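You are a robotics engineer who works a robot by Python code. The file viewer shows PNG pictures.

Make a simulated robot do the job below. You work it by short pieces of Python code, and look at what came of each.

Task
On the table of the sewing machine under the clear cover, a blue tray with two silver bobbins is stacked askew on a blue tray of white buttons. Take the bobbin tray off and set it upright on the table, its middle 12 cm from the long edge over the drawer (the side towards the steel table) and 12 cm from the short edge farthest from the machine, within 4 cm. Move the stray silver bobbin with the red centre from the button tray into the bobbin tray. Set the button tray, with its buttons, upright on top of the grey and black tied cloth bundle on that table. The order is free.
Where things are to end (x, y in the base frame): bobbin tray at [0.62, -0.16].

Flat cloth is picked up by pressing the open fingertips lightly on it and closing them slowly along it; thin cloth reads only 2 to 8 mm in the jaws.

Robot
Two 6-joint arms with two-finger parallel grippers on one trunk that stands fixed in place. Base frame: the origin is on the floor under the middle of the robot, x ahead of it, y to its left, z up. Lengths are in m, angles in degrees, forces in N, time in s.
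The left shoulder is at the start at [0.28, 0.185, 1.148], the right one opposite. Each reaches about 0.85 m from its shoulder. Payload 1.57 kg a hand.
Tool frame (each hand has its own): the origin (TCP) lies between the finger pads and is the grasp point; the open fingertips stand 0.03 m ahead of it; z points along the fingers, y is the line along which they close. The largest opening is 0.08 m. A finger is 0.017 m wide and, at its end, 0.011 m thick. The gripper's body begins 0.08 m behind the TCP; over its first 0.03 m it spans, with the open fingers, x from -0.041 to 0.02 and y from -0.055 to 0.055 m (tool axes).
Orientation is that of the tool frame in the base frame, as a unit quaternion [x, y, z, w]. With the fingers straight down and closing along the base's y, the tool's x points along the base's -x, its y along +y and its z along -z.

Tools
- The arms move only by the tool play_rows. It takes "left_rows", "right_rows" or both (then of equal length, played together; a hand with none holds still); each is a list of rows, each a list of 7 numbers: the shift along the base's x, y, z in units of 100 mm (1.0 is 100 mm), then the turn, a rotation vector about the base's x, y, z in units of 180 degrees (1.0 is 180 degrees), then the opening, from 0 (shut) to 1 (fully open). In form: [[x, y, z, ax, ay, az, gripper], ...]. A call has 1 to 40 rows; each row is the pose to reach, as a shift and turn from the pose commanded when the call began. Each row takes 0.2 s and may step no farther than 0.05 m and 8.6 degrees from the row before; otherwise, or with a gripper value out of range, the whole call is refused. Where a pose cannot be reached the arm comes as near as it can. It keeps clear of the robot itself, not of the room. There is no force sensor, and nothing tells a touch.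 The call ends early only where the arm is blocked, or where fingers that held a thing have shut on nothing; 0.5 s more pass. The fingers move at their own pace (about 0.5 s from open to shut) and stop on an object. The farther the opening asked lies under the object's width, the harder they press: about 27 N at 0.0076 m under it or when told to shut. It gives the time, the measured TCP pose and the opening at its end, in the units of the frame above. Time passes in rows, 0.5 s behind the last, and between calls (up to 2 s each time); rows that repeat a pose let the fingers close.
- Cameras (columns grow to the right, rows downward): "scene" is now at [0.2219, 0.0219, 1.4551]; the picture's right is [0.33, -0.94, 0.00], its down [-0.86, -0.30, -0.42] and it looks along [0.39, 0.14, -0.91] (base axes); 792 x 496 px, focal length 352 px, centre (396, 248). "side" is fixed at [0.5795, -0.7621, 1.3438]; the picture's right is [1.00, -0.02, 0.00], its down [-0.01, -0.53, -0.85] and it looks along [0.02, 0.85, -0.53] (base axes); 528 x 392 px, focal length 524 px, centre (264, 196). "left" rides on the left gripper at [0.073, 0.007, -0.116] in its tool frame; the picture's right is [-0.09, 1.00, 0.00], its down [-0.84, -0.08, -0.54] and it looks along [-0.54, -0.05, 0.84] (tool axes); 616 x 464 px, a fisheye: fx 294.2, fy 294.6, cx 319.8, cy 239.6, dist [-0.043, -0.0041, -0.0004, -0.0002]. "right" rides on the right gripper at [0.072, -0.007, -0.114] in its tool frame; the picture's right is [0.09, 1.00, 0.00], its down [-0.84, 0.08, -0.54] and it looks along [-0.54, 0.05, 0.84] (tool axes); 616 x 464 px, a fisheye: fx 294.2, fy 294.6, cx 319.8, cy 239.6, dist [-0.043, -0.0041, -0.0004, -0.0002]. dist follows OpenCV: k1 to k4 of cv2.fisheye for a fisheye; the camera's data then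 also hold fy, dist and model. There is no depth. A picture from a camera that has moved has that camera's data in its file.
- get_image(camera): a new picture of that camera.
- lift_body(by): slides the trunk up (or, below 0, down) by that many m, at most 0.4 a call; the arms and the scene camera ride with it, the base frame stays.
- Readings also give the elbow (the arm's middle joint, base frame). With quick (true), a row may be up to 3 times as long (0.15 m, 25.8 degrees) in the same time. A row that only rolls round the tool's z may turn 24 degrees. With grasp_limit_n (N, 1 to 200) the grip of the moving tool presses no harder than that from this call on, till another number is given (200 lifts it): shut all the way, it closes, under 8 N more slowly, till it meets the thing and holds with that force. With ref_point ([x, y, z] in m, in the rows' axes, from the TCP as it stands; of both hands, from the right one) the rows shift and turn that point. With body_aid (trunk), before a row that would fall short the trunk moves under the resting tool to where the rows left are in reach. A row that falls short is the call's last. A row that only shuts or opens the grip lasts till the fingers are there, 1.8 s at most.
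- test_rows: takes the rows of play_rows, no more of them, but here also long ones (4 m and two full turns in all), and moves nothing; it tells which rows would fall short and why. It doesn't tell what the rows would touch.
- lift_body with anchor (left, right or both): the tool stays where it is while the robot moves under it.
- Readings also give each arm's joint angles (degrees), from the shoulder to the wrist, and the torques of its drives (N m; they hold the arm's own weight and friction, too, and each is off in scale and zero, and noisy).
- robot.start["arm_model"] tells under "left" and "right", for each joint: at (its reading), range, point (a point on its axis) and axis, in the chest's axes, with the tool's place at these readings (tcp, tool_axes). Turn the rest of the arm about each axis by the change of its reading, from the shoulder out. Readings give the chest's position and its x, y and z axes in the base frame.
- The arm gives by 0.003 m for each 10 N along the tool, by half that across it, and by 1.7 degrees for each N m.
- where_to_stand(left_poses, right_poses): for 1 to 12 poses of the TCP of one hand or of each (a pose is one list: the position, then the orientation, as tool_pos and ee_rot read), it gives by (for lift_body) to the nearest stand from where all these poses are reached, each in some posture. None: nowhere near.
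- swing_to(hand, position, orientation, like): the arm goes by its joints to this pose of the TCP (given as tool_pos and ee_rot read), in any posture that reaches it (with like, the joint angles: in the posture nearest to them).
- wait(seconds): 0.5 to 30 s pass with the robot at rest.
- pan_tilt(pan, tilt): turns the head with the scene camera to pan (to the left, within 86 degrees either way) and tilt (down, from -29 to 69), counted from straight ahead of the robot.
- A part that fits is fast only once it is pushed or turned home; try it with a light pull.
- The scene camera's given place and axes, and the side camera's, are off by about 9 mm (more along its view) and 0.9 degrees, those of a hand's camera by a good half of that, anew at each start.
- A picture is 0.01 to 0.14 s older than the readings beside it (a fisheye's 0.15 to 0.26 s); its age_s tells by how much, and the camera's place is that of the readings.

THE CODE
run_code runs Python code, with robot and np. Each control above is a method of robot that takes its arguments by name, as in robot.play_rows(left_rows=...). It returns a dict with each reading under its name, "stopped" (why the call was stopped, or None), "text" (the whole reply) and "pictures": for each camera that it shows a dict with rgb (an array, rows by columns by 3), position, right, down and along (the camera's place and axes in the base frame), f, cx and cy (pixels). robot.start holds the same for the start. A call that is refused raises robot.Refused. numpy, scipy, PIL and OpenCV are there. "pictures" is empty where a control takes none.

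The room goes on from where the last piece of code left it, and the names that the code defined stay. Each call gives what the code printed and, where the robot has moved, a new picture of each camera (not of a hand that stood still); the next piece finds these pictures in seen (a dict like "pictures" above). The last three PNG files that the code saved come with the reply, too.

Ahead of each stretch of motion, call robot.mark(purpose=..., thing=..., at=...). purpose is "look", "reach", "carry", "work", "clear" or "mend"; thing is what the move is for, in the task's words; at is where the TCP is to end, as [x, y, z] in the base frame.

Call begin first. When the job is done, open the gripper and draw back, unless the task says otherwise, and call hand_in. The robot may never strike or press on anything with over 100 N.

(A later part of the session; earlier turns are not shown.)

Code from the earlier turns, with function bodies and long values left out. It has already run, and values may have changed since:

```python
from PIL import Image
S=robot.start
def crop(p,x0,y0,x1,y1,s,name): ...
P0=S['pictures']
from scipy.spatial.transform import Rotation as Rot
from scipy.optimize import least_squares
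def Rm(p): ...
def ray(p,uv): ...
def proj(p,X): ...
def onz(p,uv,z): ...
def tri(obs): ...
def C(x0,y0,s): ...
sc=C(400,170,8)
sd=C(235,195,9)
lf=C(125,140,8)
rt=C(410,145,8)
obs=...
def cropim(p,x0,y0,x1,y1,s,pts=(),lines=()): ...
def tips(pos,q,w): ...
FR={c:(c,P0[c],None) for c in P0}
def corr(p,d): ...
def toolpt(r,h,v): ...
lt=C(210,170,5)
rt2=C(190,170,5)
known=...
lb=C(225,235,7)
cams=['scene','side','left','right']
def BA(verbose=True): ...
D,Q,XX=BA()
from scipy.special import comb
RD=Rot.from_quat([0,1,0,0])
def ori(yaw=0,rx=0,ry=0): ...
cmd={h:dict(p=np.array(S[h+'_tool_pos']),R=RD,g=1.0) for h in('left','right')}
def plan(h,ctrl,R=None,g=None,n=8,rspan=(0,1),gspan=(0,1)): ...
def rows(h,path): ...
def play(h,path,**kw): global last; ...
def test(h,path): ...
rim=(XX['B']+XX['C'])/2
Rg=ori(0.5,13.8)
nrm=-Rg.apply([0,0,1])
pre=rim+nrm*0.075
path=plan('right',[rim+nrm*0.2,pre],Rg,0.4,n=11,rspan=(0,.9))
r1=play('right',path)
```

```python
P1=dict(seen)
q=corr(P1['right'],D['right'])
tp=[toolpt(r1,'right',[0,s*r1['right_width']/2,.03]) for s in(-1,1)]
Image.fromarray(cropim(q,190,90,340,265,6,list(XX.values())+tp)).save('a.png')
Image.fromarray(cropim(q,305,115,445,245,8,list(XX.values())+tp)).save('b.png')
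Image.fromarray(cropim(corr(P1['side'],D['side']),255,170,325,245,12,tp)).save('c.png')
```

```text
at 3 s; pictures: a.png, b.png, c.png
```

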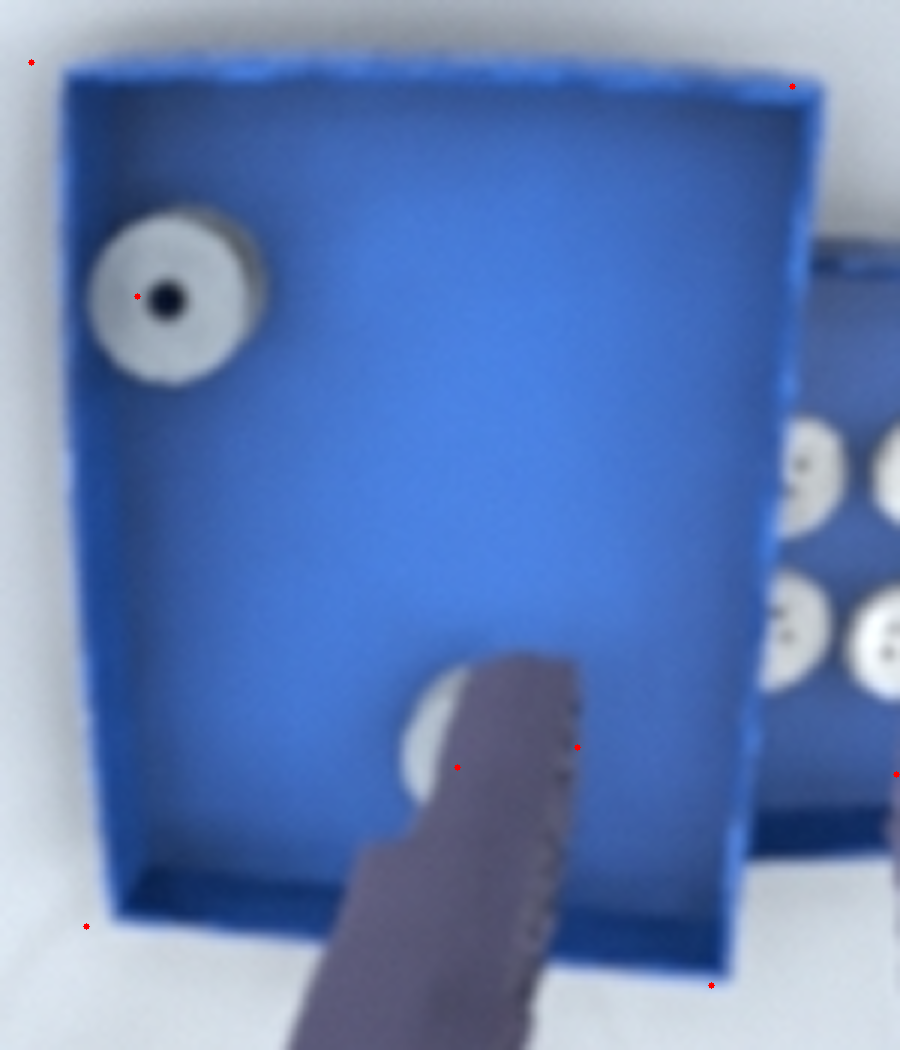

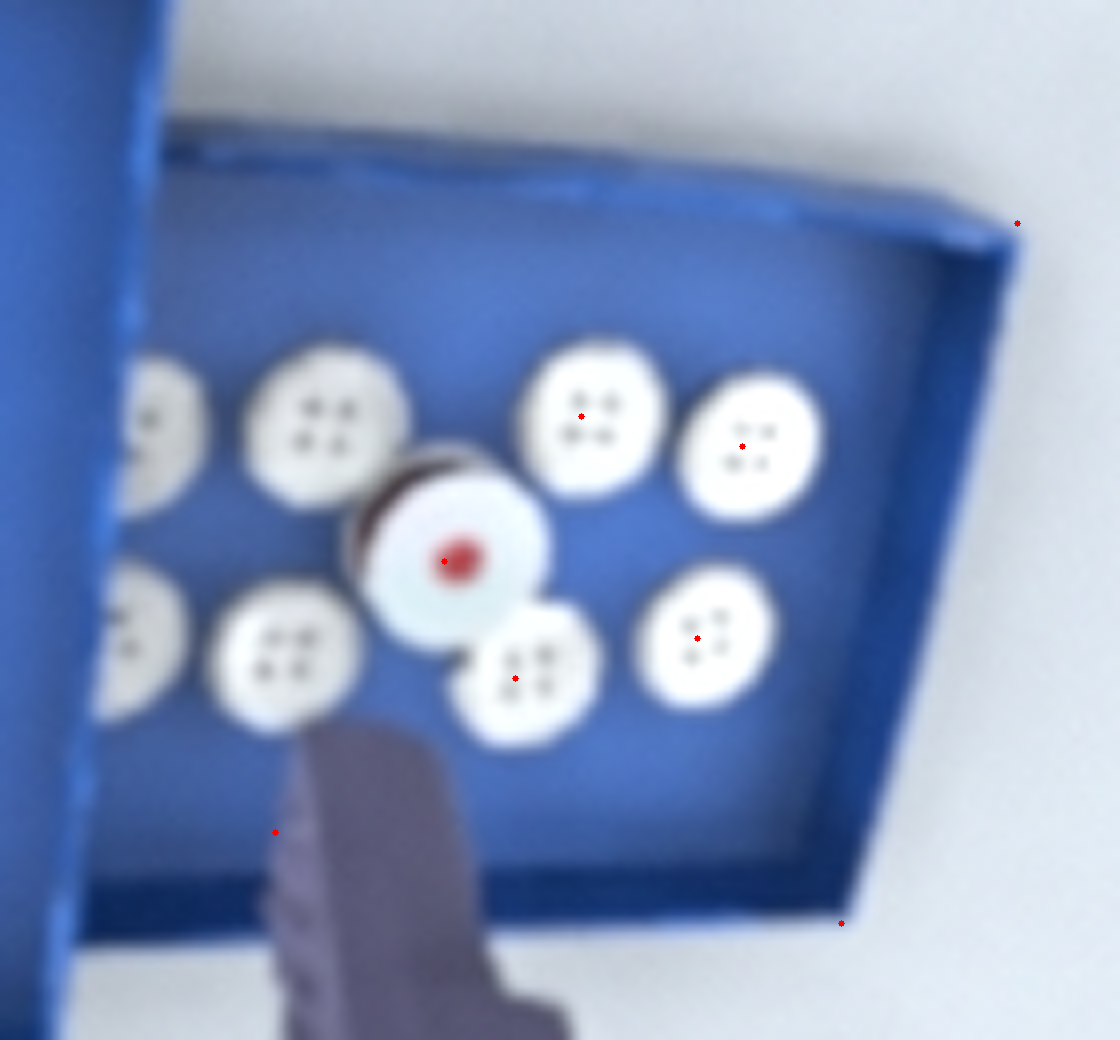

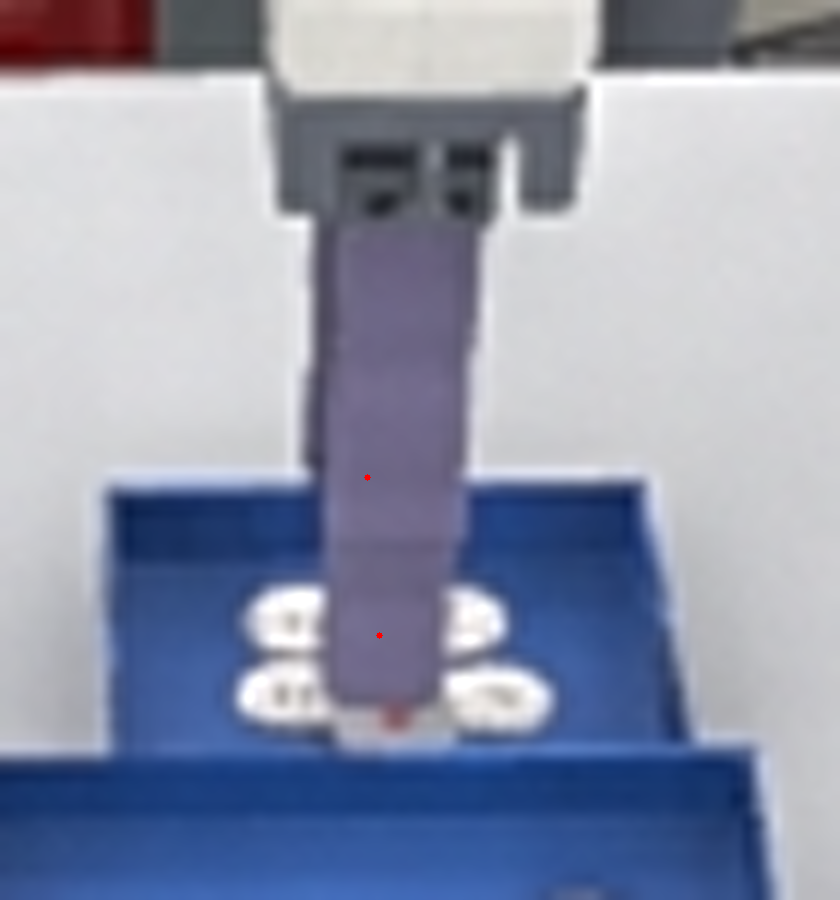

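```python
a1=C(190,90,6); b1=C(305,115,8)
FR['r1']=('right',P1['right'],None)
for k,uv in dict(A=a1(63,72),B=a1(824,95),C=a1(732,981),D=a1(112,920),b1=a1(167,301),red=b1(460,561),E=b1(1022,238),F=b1(852,921),u1=b1(751,447),u2=b1(706,637),u3=b1(592,419),u4=b1(528,673),T1=(537,100),T2=(70,58)).items(): obs[k]['r1']=uv
obs['T1']['side']=(224,177.5)
obs['u5']=dict(scene=sc(408,413),left=lf(624,325),right=rt(569,433),r1=b1(325,426))
obs['u6']=dict(scene=sc(436,337),left=lf(652,442),right=rt(532,535),r1=b1(285,654))
del obs['B']['scene']
# tool-borne points: name -> (prior, sigma, [(frame, reading, hand, uv, sg)])
TP={'out':(np.array([0,0.009,0.029]),np.array([.0003,.0015,.001])),'in':(np.array([0,0.0,0.03]),np.array([.0005,.0007,.001]))}
tobs=[('in','left',S,'left',-1,lt(252,220),1.5),('in','left',S,'left',1,lt(953,162),1.5),
('in','right',S,'right',-1,rt2(280,195),1.5),('in','right',S,'right',1,rt2(952,255),1.5),
('in','r1',r1,'right',-1,a1(580,720),2),('in','r1',r1,'right',1,b1(280,810),2),
('in','scene',S,'left',1,C(280,90,7)(162,188),1.0),('in','scene',S,'right',-1,C(660,200,7)(589,299),1.0),
('in','side',S,'right',1,C(190,100,7)(236,505),1.0),
('out','side',S,'right',-1,C(190,100,7)(205,816),.5),('out','side',r1,'right',-1,C(255,170,12)(383,708),.5)]
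def BA(verbose=True,only=None):
    names=list(obs); fn=[f for f in FR if FR[f][0] in('left','right')]; tn=list(TP)
    o1=24+3*len(names); o2=o1+6*len(fn)
    x0=np.concatenate([np.concatenate([D[c] for c in cams])]+[tri([(corr(FR[f][1],D[FR[f][0]]),uv) for f,uv in obs[k].items()]) for k in names]+[np.zeros(6*len(fn))]+[TP[t][0] for t in tn])
    def unpack(x):
        Dd={c:x[6*i:6*i+6] for i,c in enumerate(cams)}
        N={f:x[o1+6*i:o1+6*i+6] for i,f in enumerate(fn)}
        Q={f:corr(v[1],Dd[v[0]]+N.get(f,0)) for f,v in FR.items()}
        T={t:x[o2+3*i:o2+3*i+3] for i,t in enumerate(tn)}
        return Dd,N,Q,T,{k:x[24+3*j:27+3*j] for j,k in enumerate(names)}
    def tres(Q,T,o):
        t,f,rd,h,s,uv,sg=o; v=T[t]
        return proj(Q[f],toolpt(rd,h,[v[0],s*(rd[h+'_width']/2+v[1]),v[2]]))-uv
    def res(x):
        Dd,N,Q,T,X=unpack(x); r=[]
        for c in cams:
            s=1 if c in('scene','side') else .6
            r+=list(Dd[c]/(s*np.array([.005,.005,.009,.009,.009,.009])))
        for f in fn: r+=list(N[f]/np.array([.0003]*3+[.001]*3))
        for t in tn: r+=list((T[t]-TP[t][0])/TP[t][1])
        for k in names:
            sg=0.3 if k[0] in 'bur' else 1.0
            for f,uv in obs[k].items(): r+=list((proj(Q[f],X[k])-uv)/sg)
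        for o in tobs: r+=list(tres(Q,T,o)/o[-1])
        return np.array(r)
    s=least_squares(res,x0,loss='soft_l1',f_scale=2,x_scale=0.01,max_nfev=25)
    Dd,N,Q,T,X=unpack(s.x); sd_=np.sqrt(np.diag(np.linalg.inv(s.jac.T@s.jac)))
    if verbose:
        for c in cams: print(c,Dd[c][:3],np.degrees(Dd[c][3:]))
        for j,k in enumerate(names):
            if only is None or k in only: print(k,X[k],sd_[24+3*j:27+3*j],{f:np.round(proj(Q[f],X[k])-uv,1).tolist() for f,uv in obs[k].items()})
        print(T,[ (o[1],np.round(tres(Q,T,o),1).tolist()) for o in tobs])
    return Dd,Q,X
D,Q,XX=BA()
```

```text
scene [-0.0001  0.0025  0.0122] [0.7538 0.0487 0.8338]
side [-0.0026  0.0015  0.0033] [ 0.5623 -0.0464 -0.0932]
left [-0.0071  0.0002 -0.0029] [0.1988 0.1215 0.1351]
right [ 0.0038 -0.0019 -0.0148] [ 0.1954 -0.0501 -0.2565]
A [ 0.5711 -0.0825  0.7759] [0.001  0.0009 0.0022] {'scene': [-0.1, 1.1], 'side': [0.5, 0.5], 'left': [-0.8, -0.5], 'right': [0.4, 1.9], 'r1': [0.1, -0.2]}
B [0.5709 0.0036 0.7975] [0.001  0.001  0.0022] {'side': [0.3, 0.3], 'left': [0.3, -1.0], 'right': [2.0, 2.2], 'r1': [-0.7, -0.3]}
C [0.6897 0.0044 0.7979] [0.0013 0.001  0.0021] {'scene': [-0.2, -0.2], 'side': [-0.2, -0.2], 'left': [0.1, 0.3], 'right': [0.0, 0.6], 'r1': [-0.3, -0.4]}
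D [ 0.6899 -0.0821  0.776 ] [0.0013 0.001  0.0021] {'scene': [-0.1, -0.1], 'side': [-0.4, 0.3], 'left': [-0.1, 0.2], 'right': [-0.1, 0.9], 'r1': [0.0, -0.3]}
b1 [ 0.6012 -0.0696  0.774 ] [0.0008 0.0007 0.0016] {'scene': [0.2, -0.1], 'side': [0.2, 0.0], 'left': [-0.0, 0.2], 'right': [-0.0, 0.1], 'r1': [0.1, -0.2]}
b2 [ 0.6618 -0.0294  0.7845] [0.0009 0.0007 0.0016] {'scene': [0.0, -0.0], 'side': [-0.0, 0.0], 'left': [0.0, 0.0], 'right': [0.0, -0.0]}
red [0.6398 0.0505 0.7714] [0.0008 0.0007 0.0016] {'scene': [-0.1, 0.0], 'side': [0.0, -0.0], 'left': [-0.0, 0.1], 'right': [0.1, 0.0], 'r1': [-0.1, -0.1]}
E [0.5954 0.1128 0.773 ] [0.0011 0.0013 0.0022] {'scene': [-1.1, 0.2], 'side': [-0.0, 0.6], 'left': [-0.4, 1.9], 'right': [0.5, -0.0], 'r1': [0.0, -0.5]}
F [0.6838 0.1102 0.7771] [0.0018 0.0021 0.0029] {'scene': [-0.3, -0.4], 'side': [-0.4, -0.1], 'right': [-0.1, 0.3], 'r1': [-0.2, -0.1]}
u1 [0.6269 0.0874 0.7653] [0.0008 0.0007 0.0016] {'scene': [0.1, 0.0], 'side': [0.0, -0.0], 'left': [0.0, -0.2], 'right': [-0.1, 0.0], 'r1': [0.0, 0.1]}
u2 [0.651  0.0868 0.7654] [0.0009 0.0008 0.0016] {'scene': [0.1, -0.1], 'side': [0.0, -0.1], 'left': [0.0, -0.1], 'right': [-0.1, -0.1], 'r1': [0.0, 0.0]}
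u3 [0.6246 0.0663 0.7655] [0.0008 0.0007 0.0016] {'scene': [0.0, 0.2], 'side': [0.0, -0.1], 'left': [0.1, 0.1], 'right': [-0.2, -0.0], 'r1': [0.0, -0.0]}
u4 [0.6563 0.0644 0.7653] [0.0009 0.0007 0.0016] {'scene': [-0.0, 0.1], 'side': [-0.1, 0.1], 'left': [-0.0, 0.0], 'right': [0.2, -0.1], 'r1': [-0.0, 0.2]}
T1 [0.51   0.2797 0.7581] [0.0013 0.0017 0.0025] {'scene': [-0.4, -0.0], 'left': [-0.3, -0.7], 'right': [0.2, 0.2], 'r1': [-0.5, 0.1], 'side': [0.7, -0.4]}
T2 [ 0.5089 -0.2647  0.752 ] [0.0014 0.0021 0.0029] {'scene': [-4.4, 1.4], 'side': [-0.5, 0.7], 'left': [0.7, -2.1], 'right': [4.1, -0.5], 'r1': [-32.1, 13.5]}
c1 [0.7935 0.2613 0.8315] [0.0023 0.0018 0.0028] {'scene': [0.1, -0.2], 'side': [-0.5, 0.4], 'left': [0.1, 0.3]}
c2 [0.9017 0.2806 0.8308] [0.0029 0.0022 0.0029] {'scene': [0.5, -0.5], 'side': [-0.4, 0.4], 'left': [0.3, -0.0]}
c3 [0.9391 0.0624 0.8324] [0.0024 0.0018 0.0026] {'scene': [-0.1, -0.2], 'side': [-0.1, 0.2], 'left': [-0.1, 0.1]}
c4 [0.8353 0.0418 0.831 ] [0.0023 0.0024 0.0028] {'scene': [0.0, -0.1], 'side': [-0.0, 0.0]}
c4b [0.8368 0.0423 0.7607] [0.0024 0.0026 0.0032] {'scene': [0.0, -0.4], 'side': [-0.2, 0.2]}
knot [0.8671 0.1615 0.8411] [0.0023 0.0017 0.0025] {'scene': [0.3, -0.3], 'side': [-0.2, 0.1], 'left': [0.2, -0.1]}
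u5 [0.627  0.0352 0.7654] [0.0009 0.0007 0.0017] {'scene': [0.0, 0.1], 'left': [-0.0, 0.1], 'right': [-0.1, -0.0], 'r1': [0.1, 0.0]}
u6 [0.6541 0.0345 0.7651] [0.0009 0.0007 0.0017] {'scene': [-0.1, -0.3], 'left': [-0.0, -0.1], 'right': [-0.1, -0.2], 'r1': [0.0, 0.0]}
{'out': array([-0.    ,  0.0104,  0.0294]), 'in': array([-0.0001,  0.0007,  0.0292])} [('left', [-0.7, 0.4]), ('left', [-0.5, 0.3]), ('right', [0.9, -1.1]), ('right', [-0.7, -2.2]), ('r1', [-0.3, 2.5]), ('r1', [0.2, 0.9]), ('scene', [0.0, 0.7]), ('scene', [-0.3, -0.5]), ('side', [-0.4, -0.0]), ('side', [-0.0, 0.1]), ('side', [0.0, -0.5])]
at 3 s; pictures: none, as the robot has not moved
```

```python
del obs['T2']['r1']; del obs['B']['right']; del obs['E']['left']; del obs['A']['right']
D,Q,XX=BA()
print(np.degrees(np.arctan2(XX['C'][2]-XX['D'][2],XX['C'][1]-XX['D'][1])))
# tray wall height: bottom corners
print('A bottom',tri([(Q['scene'],sc(765,720)),(Q['side'],sd(143,765))]))
print('C bottom',tri([(Q['left'],lf(560,635)),(Q['r1'],a1(728,915))]))
for z in (.758,.76,.762): print(z,onz(Q['side'],sd(143,765),z),onz(Q['side'],sd(788,752),z),onz(Q['scene'],sc(765,720),z),onz(Q['r1'],b1(935,190),z))
```

```text
scene [-0.0002  0.0025  0.0128] [0.7663 0.0884 0.7601]
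side [-0.0031  0.0013  0.0062] [ 0.5631 -0.0147 -0.1446]
left [-0.0068  0.0003 -0.0027] [0.2315 0.051  0.0144]
right [ 0.0035 -0.0025 -0.0142] [ 0.1069  0.0179 -0.2109]
A [ 0.5713 -0.0819  0.7774] [0.001  0.0009 0.0022] {'scene': [-0.3, 0.7], 'side': [0.6, -0.1], 'left': [-0.6, -0.4], 'r1': [0.1, 0.2]}
B [0.5711 0.0035 0.7996] [0.001  0.0009 0.0022] {'side': [0.3, -0.4], 'left': [0.0, -0.7], 'r1': [-0.2, 0.1]}
C [0.6895 0.0043 0.7984] [0.0013 0.001  0.0021] {'scene': [-0.3, -0.2], 'side': [-0.2, -0.2], 'left': [0.1, 0.2], 'right': [0.0, 0.5], 'r1': [-0.3, -0.3]}
D [ 0.6896 -0.0819  0.7765] [0.0013 0.001  0.0021] {'scene': [-0.3, 0.0], 'side': [-0.5, 0.3], 'left': [-0.0, 0.0], 'right': [0.1, 0.8], 'r1': [-0.1, -0.0]}
b1 [ 0.6011 -0.0694  0.7746] [0.0008 0.0007 0.0015] {'scene': [0.1, -0.1], 'side': [0.1, 0.0], 'left': [0.2, 0.0], 'right': [0.2, 0.1], 'r1': [-0.1, -0.1]}
b2 [ 0.6617 -0.0295  0.7852] [0.0009 0.0007 0.0015] {'scene': [0.1, -0.0], 'side': [-0.0, 0.0], 'left': [0.0, -0.0], 'right': [0.1, 0.0]}
red [0.6397 0.0503 0.772 ] [0.0008 0.0007 0.0016] {'scene': [-0.1, 0.0], 'side': [0.0, -0.0], 'left': [-0.0, 0.1], 'right': [0.1, 0.0], 'r1': [-0.0, -0.0]}
E [0.5954 0.1104 0.7761] [0.0012 0.0021 0.0029] {'scene': [-0.1, -0.2], 'side': [-0.0, 0.1], 'right': [0.4, 0.3], 'r1': [-0.2, -0.2]}
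F [0.6836 0.1098 0.7777] [0.0018 0.0021 0.0029] {'scene': [-0.2, -0.4], 'side': [-0.3, -0.1], 'right': [-0.2, 0.2], 'r1': [-0.1, -0.1]}
u1 [0.6269 0.0871 0.7658] [0.0008 0.0007 0.0016] {'scene': [0.1, -0.0], 'side': [0.0, -0.0], 'left': [0.0, -0.1], 'right': [-0.1, 0.0], 'r1': [0.1, 0.0]}
u2 [0.6509 0.0865 0.766 ] [0.0009 0.0007 0.0016] {'scene': [0.1, -0.1], 'side': [0.0, -0.0], 'left': [0.0, -0.1], 'right': [-0.1, -0.1], 'r1': [0.1, -0.0]}
u3 [0.6246 0.066  0.7661] [0.0008 0.0007 0.0016] {'scene': [0.1, 0.2], 'side': [0.0, -0.1], 'left': [0.1, 0.1], 'right': [-0.2, -0.0], 'r1': [0.1, -0.0]}
u4 [0.6562 0.0641 0.7659] [0.0009 0.0007 0.0016] {'scene': [-0.0, 0.1], 'side': [-0.1, 0.1], 'left': [-0.0, 0.0], 'right': [0.1, -0.1], 'r1': [-0.0, 0.2]}
T1 [0.5102 0.2792 0.7586] [0.0013 0.0017 0.0025] {'scene': [-0.4, -0.2], 'left': [-0.2, -0.4], 'right': [0.2, 0.3], 'r1': [-0.4, -0.2], 'side': [0.6, -0.4]}
T2 [ 0.5109 -0.2693  0.7592] [0.0013 0.0013 0.0025] {'scene': [-0.3, 0.6], 'side': [0.1, 0.6], 'left': [-1.9, 0.1], 'right': [0.9, 0.7]}
c1 [0.793  0.2611 0.8316] [0.0023 0.0018 0.0028] {'scene': [-0.0, -0.2], 'side': [-0.5, 0.4], 'left': [0.1, 0.3]}
c2 [0.901  0.2805 0.831 ] [0.0028 0.0022 0.0029] {'scene': [0.4, -0.4], 'side': [-0.4, 0.4], 'left': [0.3, 0.1]}
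c3 [0.9384 0.0626 0.8329] [0.0023 0.0018 0.0025] {'scene': [-0.2, -0.1], 'side': [-0.0, 0.1], 'left': [-0.1, 0.1]}
c4 [0.8346 0.0417 0.8317] [0.0023 0.0024 0.0028] {'scene': [-0.0, 0.0], 'side': [0.0, -0.0]}
c4b [0.8362 0.0422 0.7616] [0.0024 0.0026 0.0032] {'scene': [0.0, -0.3], 'side': [-0.2, 0.2]}
knot [0.8665 0.1615 0.8415] [0.0023 0.0017 0.0025] {'scene': [0.2, -0.3], 'side': [-0.2, 0.1], 'left': [0.1, -0.1]}
u5 [0.6269 0.035  0.7661] [0.0008 0.0007 0.0016] {'scene': [0.0, 0.1], 'left': [-0.0, 0.1], 'right': [-0.1, -0.0], 'r1': [0.1, 0.0]}
u6 [0.6539 0.0343 0.7657] [0.0009 0.0007 0.0017] {'scene': [-0.1, -0.2], 'left': [-0.0, -0.1], 'right': [-0.1, -0.2], 'r1': [-0.0, 0.1]}
{'out': array([-0.    ,  0.0101,  0.0293]), 'in': array([-0.0001,  0.0007,  0.0293])} [('left', [-0.8, 0.2]), ('left', [-0.7, 0.4]), ('right', [0.9, -0.8]), ('right', [-0.5, -1.8]), ('r1', [-0.2, 2.7]), ('r1', [0.2, 1.0]), ('scene', [-0.0, 0.5]), ('scene', [-0.3, -0.0]), ('side', [-0.4, 0.0]), ('side', [-0.1, 0.1]), ('side', [0.1, -0.4])]
14.221414806965166
A bottom [ 0.5702 -0.0781  0.7605]
C bottom [0.6893 0.0074 0.7827]
0.758 [ 0.5698 -0.0754  0.758 ] [ 0.6911 -0.074   0.758 ] [ 0.5719 -0.0783  0.758 ] [0.5951 0.11   0.758 ]
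0.76 [ 0.5698 -0.0778  0.76  ] [ 0.6907 -0.0763  0.76  ] [ 0.5709 -0.078   0.76  ] [0.5948 0.1086 0.76  ]
0.762 [ 0.5698 -0.0801  0.762 ] [ 0.6903 -0.0787  0.762 ] [ 0.5699 -0.0777  0.762 ] [0.5944 0.1072 0.762 ]
at 3 s; pictures: none, as the robot has not moved
```

```python
rim=np.array([0.6300,0.0032,0.7987]); Rg=ori(0.4,14.2); nrm=-Rg.apply([0,0,1])
g1=rim+nrm*0.0185
robot.mark(purpose='reach',thing='blue tray with two silver bobbins',at=g1.tolist())
path=plan('right',[g1],Rg,0.22,n=5)+[(g1,Rg,0.0)]
r2=play('right',path)
```

```text
stopped None t 4.7 pos [0.6308, -0.0027, 0.8184] cmd [ 0.63   -0.0013  0.8166] rot err [-0.06  0.06  0.07] w 0.0006
 joints [-20.0, 53.4, 0.0, 116.0, 67.0, 14.6, -46.2] tq [0.97, -13.89, 0.2, -1.37, 0.16, 0.11, 0.01] chest [0.28, 0.0006, 1.1483]
at 5 s; pictures: scene, right, side
```

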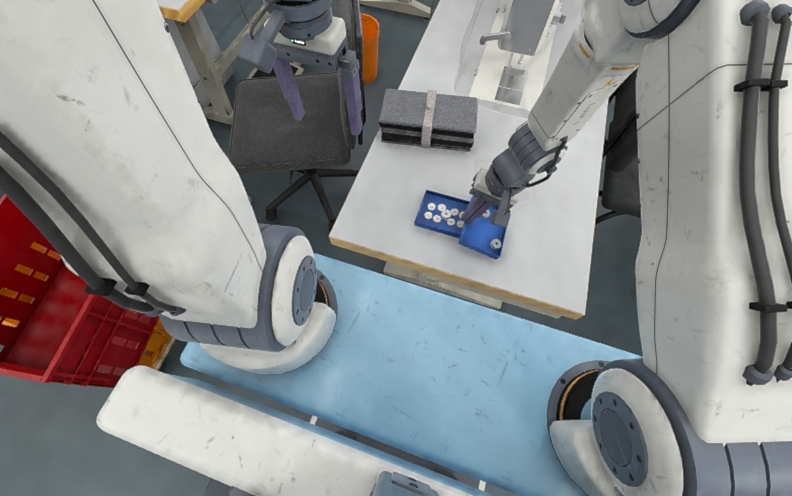

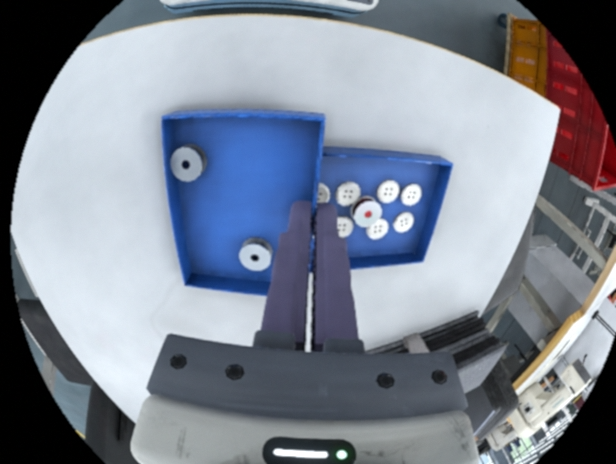

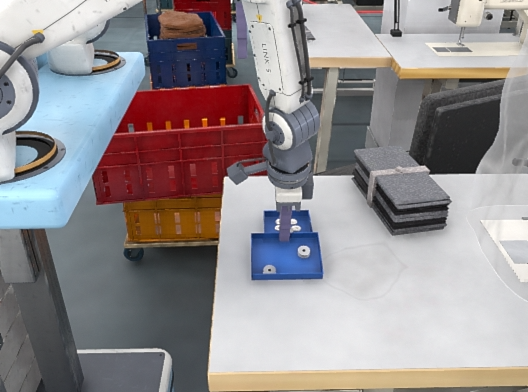

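```python
P2=dict(seen)
g=robot.get_image(camera='right'); print(g['text'][:600])
q=corr(P2['right'],D['right'])
tp=[toolpt(r2,'right',[0,0,.03])]
Image.fromarray(cropim(q,150,100,340,310,5,list(XX.values())+tp)).save('a.png')
Image.fromarray(cropim(q,295,135,465,280,7,list(XX.values())+tp)).save('b.png')
Image.fromarray(cropim(corr(P2['side'],D['side']),235,195,345,295,9,list(XX.values())+tp)).save('c.png')
```

```text
taken
at 5 s; pictures: a.png, b.png, c.png
```

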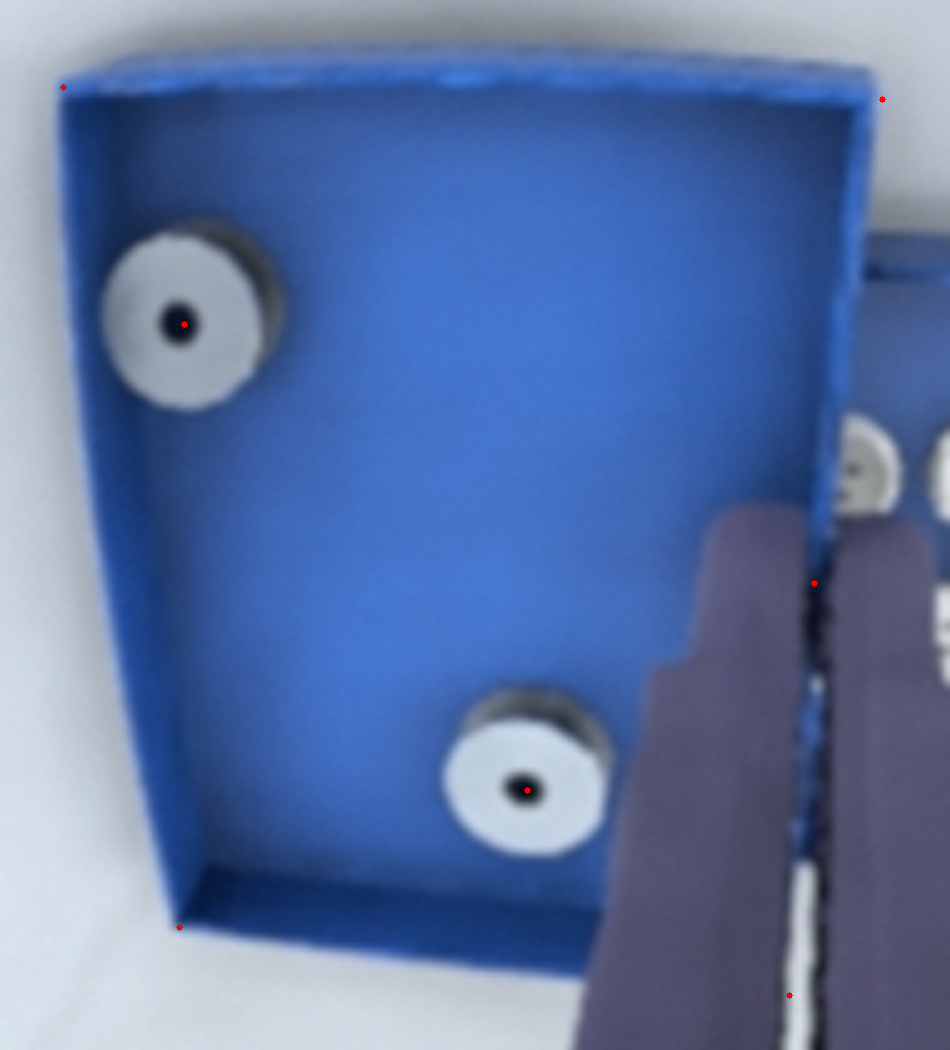

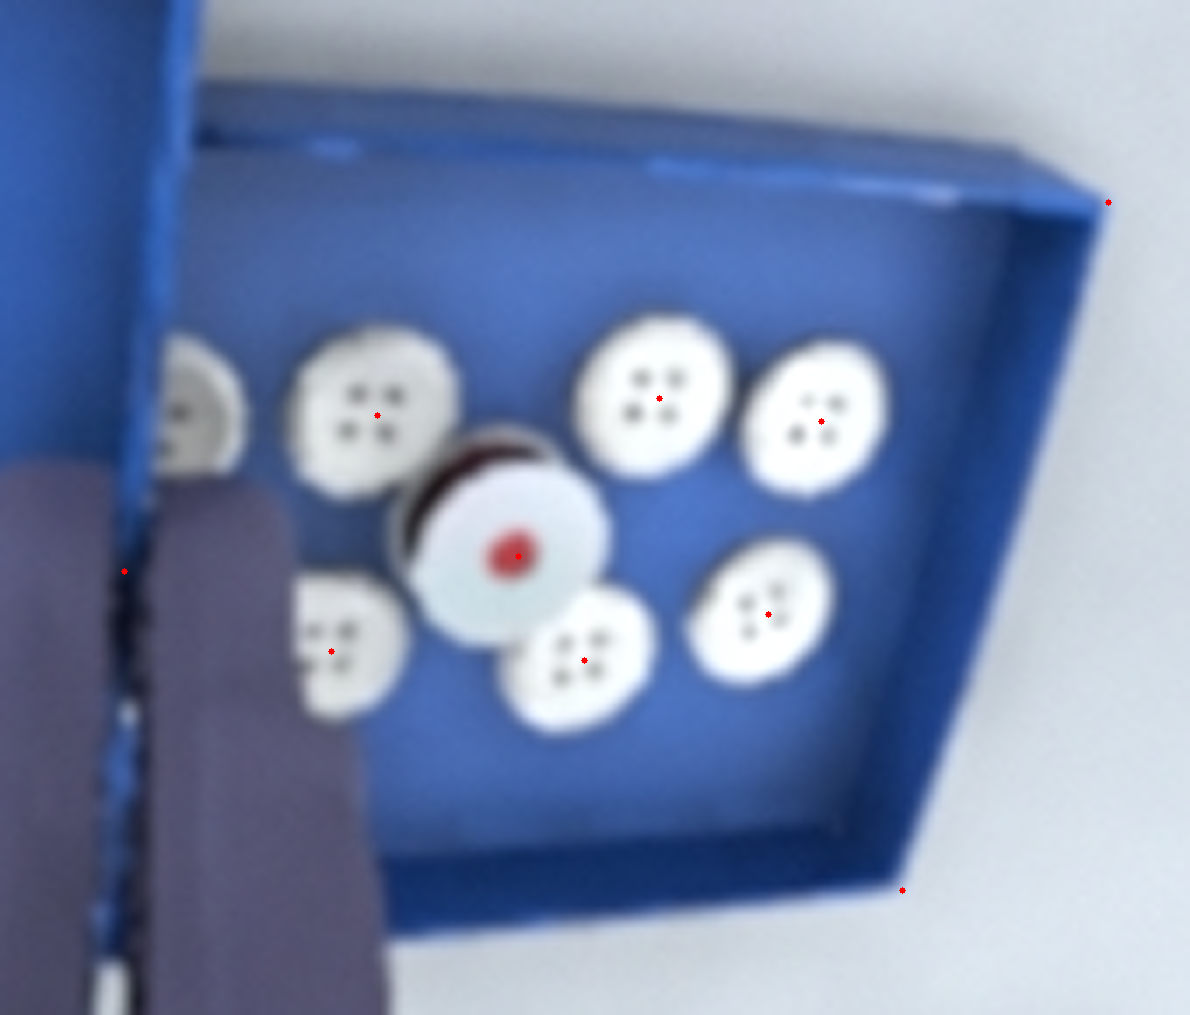

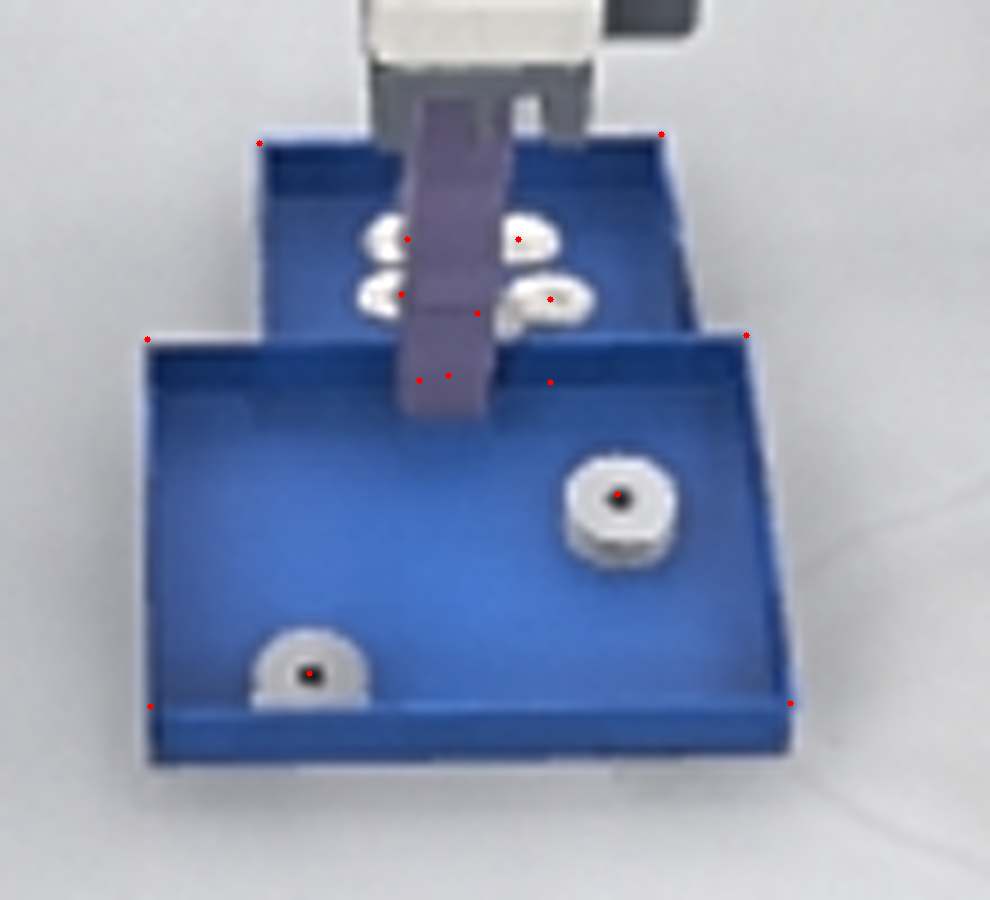

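```python
a2=C(150,100,5); b2=C(295,135,7)
FR['r2']=('right',P2['right'],None)
for k,uv in dict(red=b2(512,555),E=b2(1108,200),F=b2(900,888),u1=b2(817,420),u2=b2(764,612),u3=b2(655,396),u4=b2(580,658),u5=b2(371,414),u6=b2(326,649)).items(): obs[k]['r2']=uv
place1=np.array([0.622,-0.114,0.798])
robot.mark(purpose='carry',thing='blue tray with two silver bobbins',at=place1.tolist())
path=plan('right',[g1+[0,-0.008,0.045],place1+[0,0.01,0.06],place1+[0,0,0.014]],RD,0.0,n=11,rspan=(0.05,.7))
r3=play('right',path)
```

```text
stopped stopped in row 8 (right hand): the held thing left the tool; the commanded pose is now the measured one t 6.8 pos [0.6233, -0.0955, 0.8394] cmd [ 0.622 -0.114  0.812] rot err [ 0.23 -0.23  0.23] w 0.0
 joints [-14.6, 47.5, 0.0, 122.0, 1.0, 10.4, 13.5] tq [1.31, -12.85, 0.17, -1.41, -0.01, -0.03, 0.05] chest [0.2799, 0.0007, 1.1484]
at 7 s; pictures: scene, right, side
```

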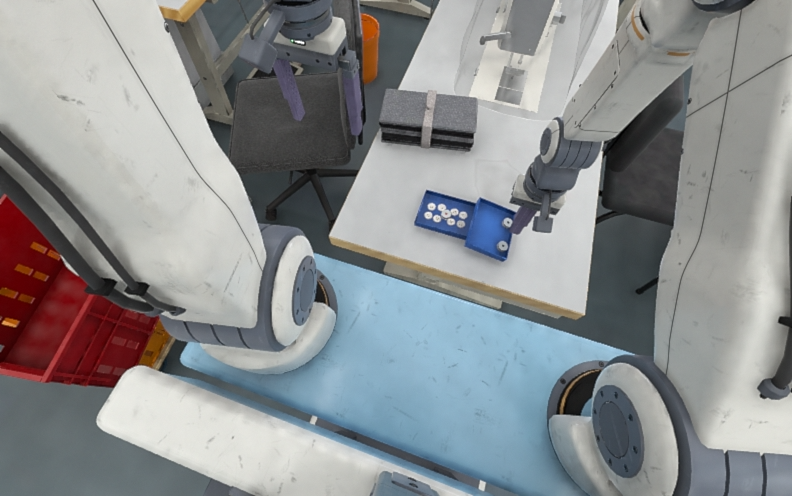

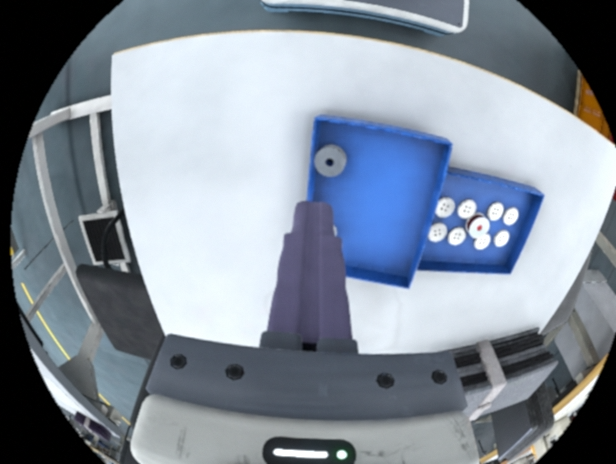

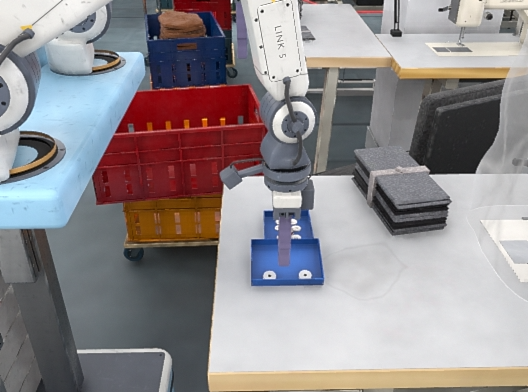

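```python
P3=dict(seen)
print(r3['text']); print(r2['text'])
cmd['right']=dict(p=np.array(r3['right_tool_pos']),R=Rot.from_quat(r3['right_ee_rot']),g=0.0)
print([p['age_s'] for p in (P2['right'],g['pictures']['right'],P3['right'])])
Image.fromarray(np.hstack([cropim(p,245,190,375,365,5) for p in (g['pictures']['right'],P3['right'])])).save('a.png')
Image.fromarray(cropim(P1['right'],195,185,425,365,6)).save('b.png')
Image.fromarray(cropim(P3['right'],290,100,560,300,5)).save('c.png')
```

```text
t: 6.8
left_tool_pos: [0.5578, 0.2438, 1.0829]
left_ee_rot: [0.0, 1.0, -0.001, 0.0]
left_width: 0.0799
left_joint angles: [12.0, 1.3, 0.0, 130.3, 0.0, 48.4, -12.0]
left_joint torques: [0.55, -5.63, -0.5, -6.33, -0.08, 0.05, 0.0]
left_elbow: [0.3236, 0.1941, 1.4768]
right_tool_pos: [0.6233, -0.0955, 0.8394]
right_ee_rot: [-0.002, 1.0, 0.002, 0.002]
right_width: 0.0
right_joint angles: [-14.6, 47.5, 0.0, 122.0, 1.0, 10.4, 13.5]
right_joint torques: [1.31, -12.85, 0.17, -1.41, -0.01, -0.03, 0.05]
right_elbow: [0.5367, -0.1202, 1.3451]
right joints allow a turn about the tool's z of: [160.0, -190.0]
trunk travel left (down, up): [-0.743, 0.247]
chest position: [0.2799, 0.0007, 1.1484]
chest axes: [[1.0, 0.0, 0.0], [0.0, 1.0, 0.0], [0.0, 0.0, 1.0]]
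head pan, tilt: [19.5, 65.4]
stopped in row 8 (right hand): the held thing left the tool; the commanded pose is now the measured one
t: 4.7
left_tool_pos: [0.5578, 0.2438, 1.0829]
left_ee_rot: [0.0, 1.0, -0.001, 0.0]
left_width: 0.0799
left_joint angles: [12.0, 1.3, 0.0, 130.3, 0.0, 48.4, -12.0]
left_joint torques: [0.56, -5.48, -0.52, -6.43, -0.08, 0.06, -0.02]
left_elbow: [0.3236, 0.1941, 1.4768]
right_tool_pos: [0.6308, -0.0027, 0.8184]
right_ee_rot: [-0.004, 0.992, 0.123, -0.001]
right_width: 0.0006
right_joint angles: [-20.0, 53.4, 0.0, 116.0, 67.0, 14.6, -46.2]
right_joint torques: [0.97, -13.89, 0.2, -1.37, 0.16, 0.11, 0.01]
right_elbow: [0.5476, -0.0876, 1.318]
right joints allow a turn about the tool's z of: [220.0, -130.0]
trunk travel left (down, up): [-0.743, 0.247]
chest position: [0.28, 0.0006, 1.1483]
chest axes: [[1.0, 0.0, -0.0001], [0.0, 1.0, 0.0], [0.0001, 0.0, 1.0]]
head pan, tilt: [19.5, 65.4]
[0.155, 0.155, 0.158]
at 7 s; pictures: a.png, b.png, c.png
```

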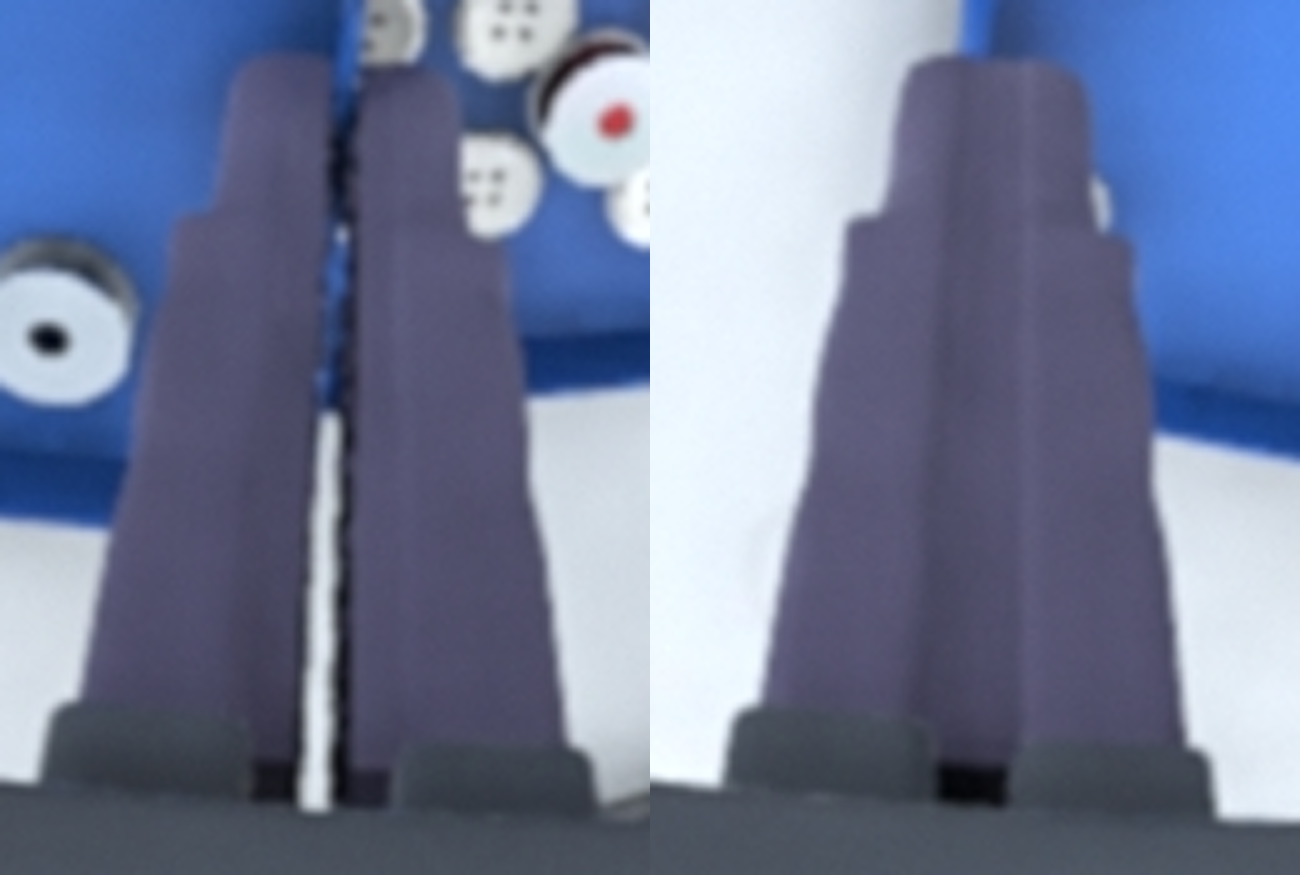

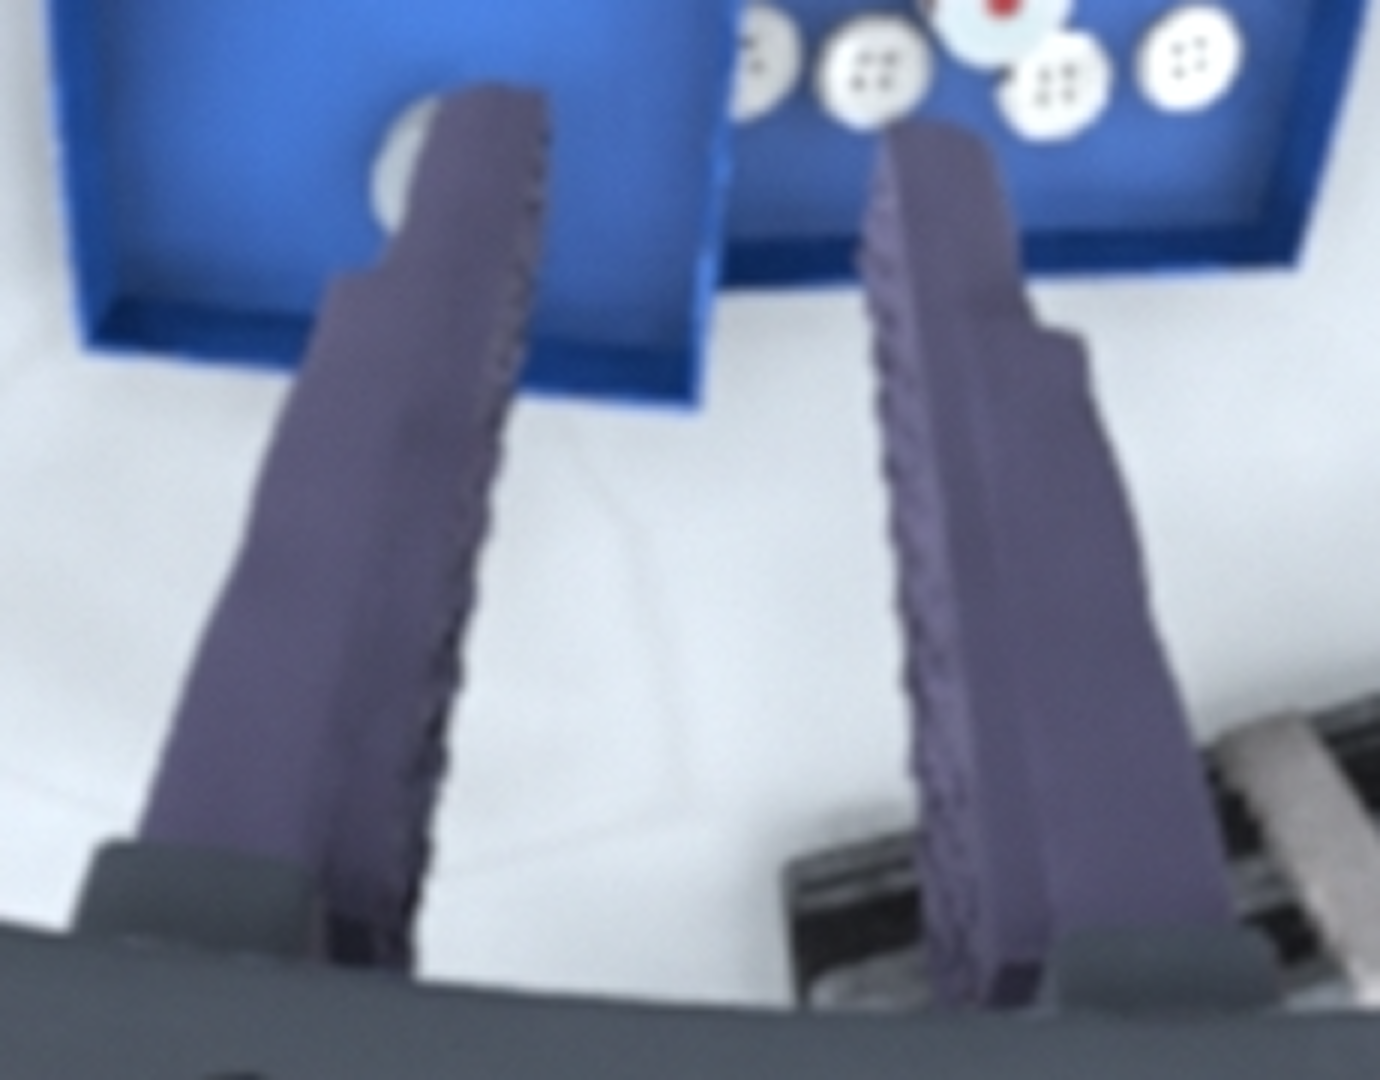

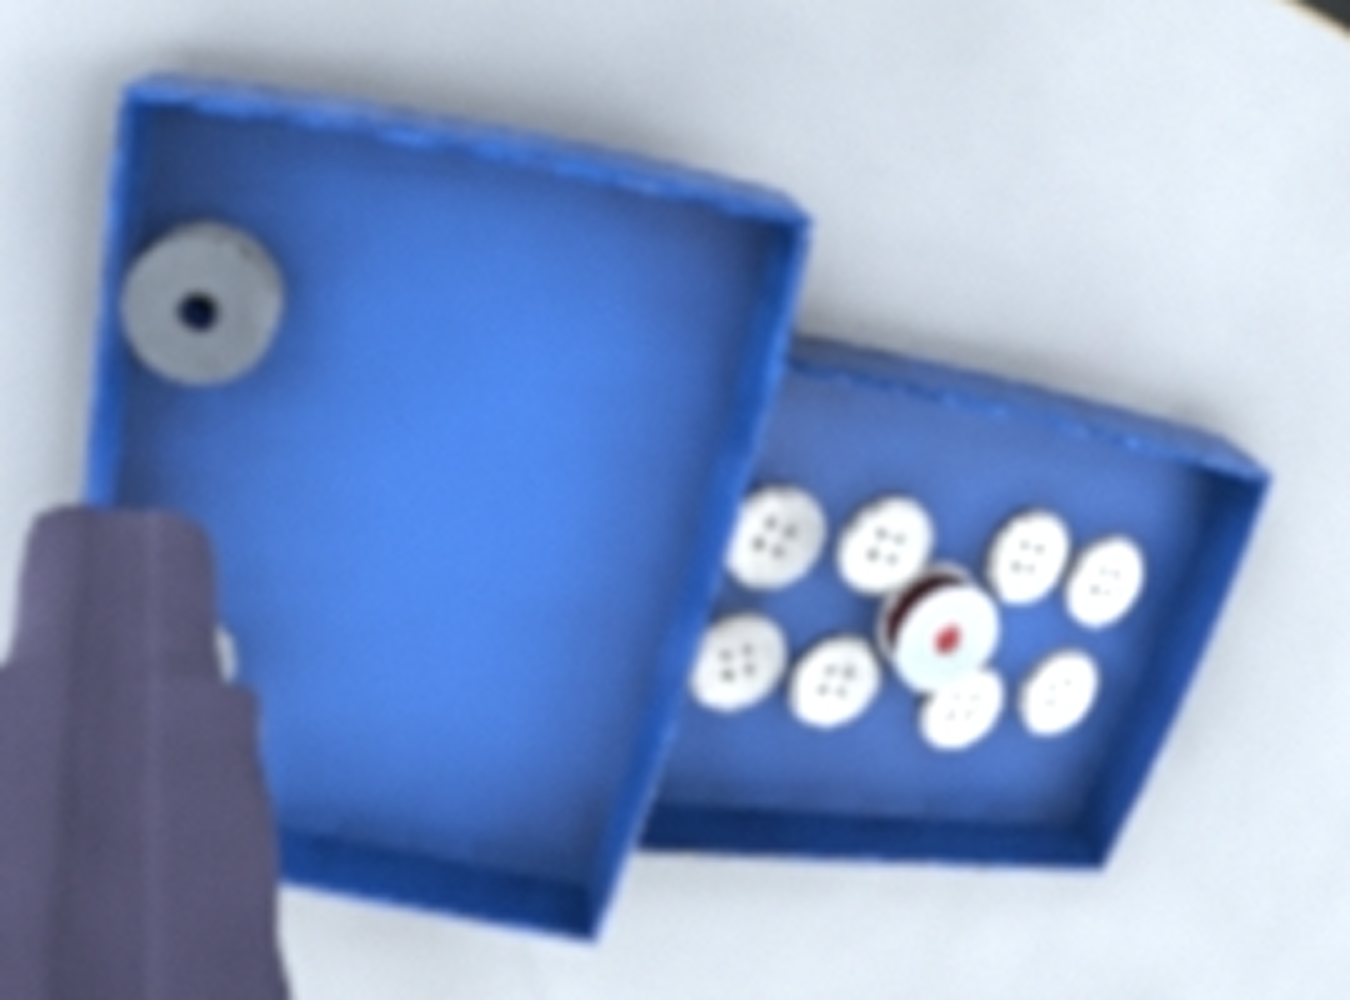

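```python
Image.fromarray(cropim(P3['scene'],400,170,530,280,8)).save('a.png')
Image.fromarray(cropim(P3['side'],235,195,345,295,9)).save('b.png')
L3=robot.get_image(camera='left')['pictures']['left']
Image.fromarray(cropim(L3,125,140,265,240,8)).save('c.png')
```

```text
at 7 s; pictures: a.png, b.png, c.png
```

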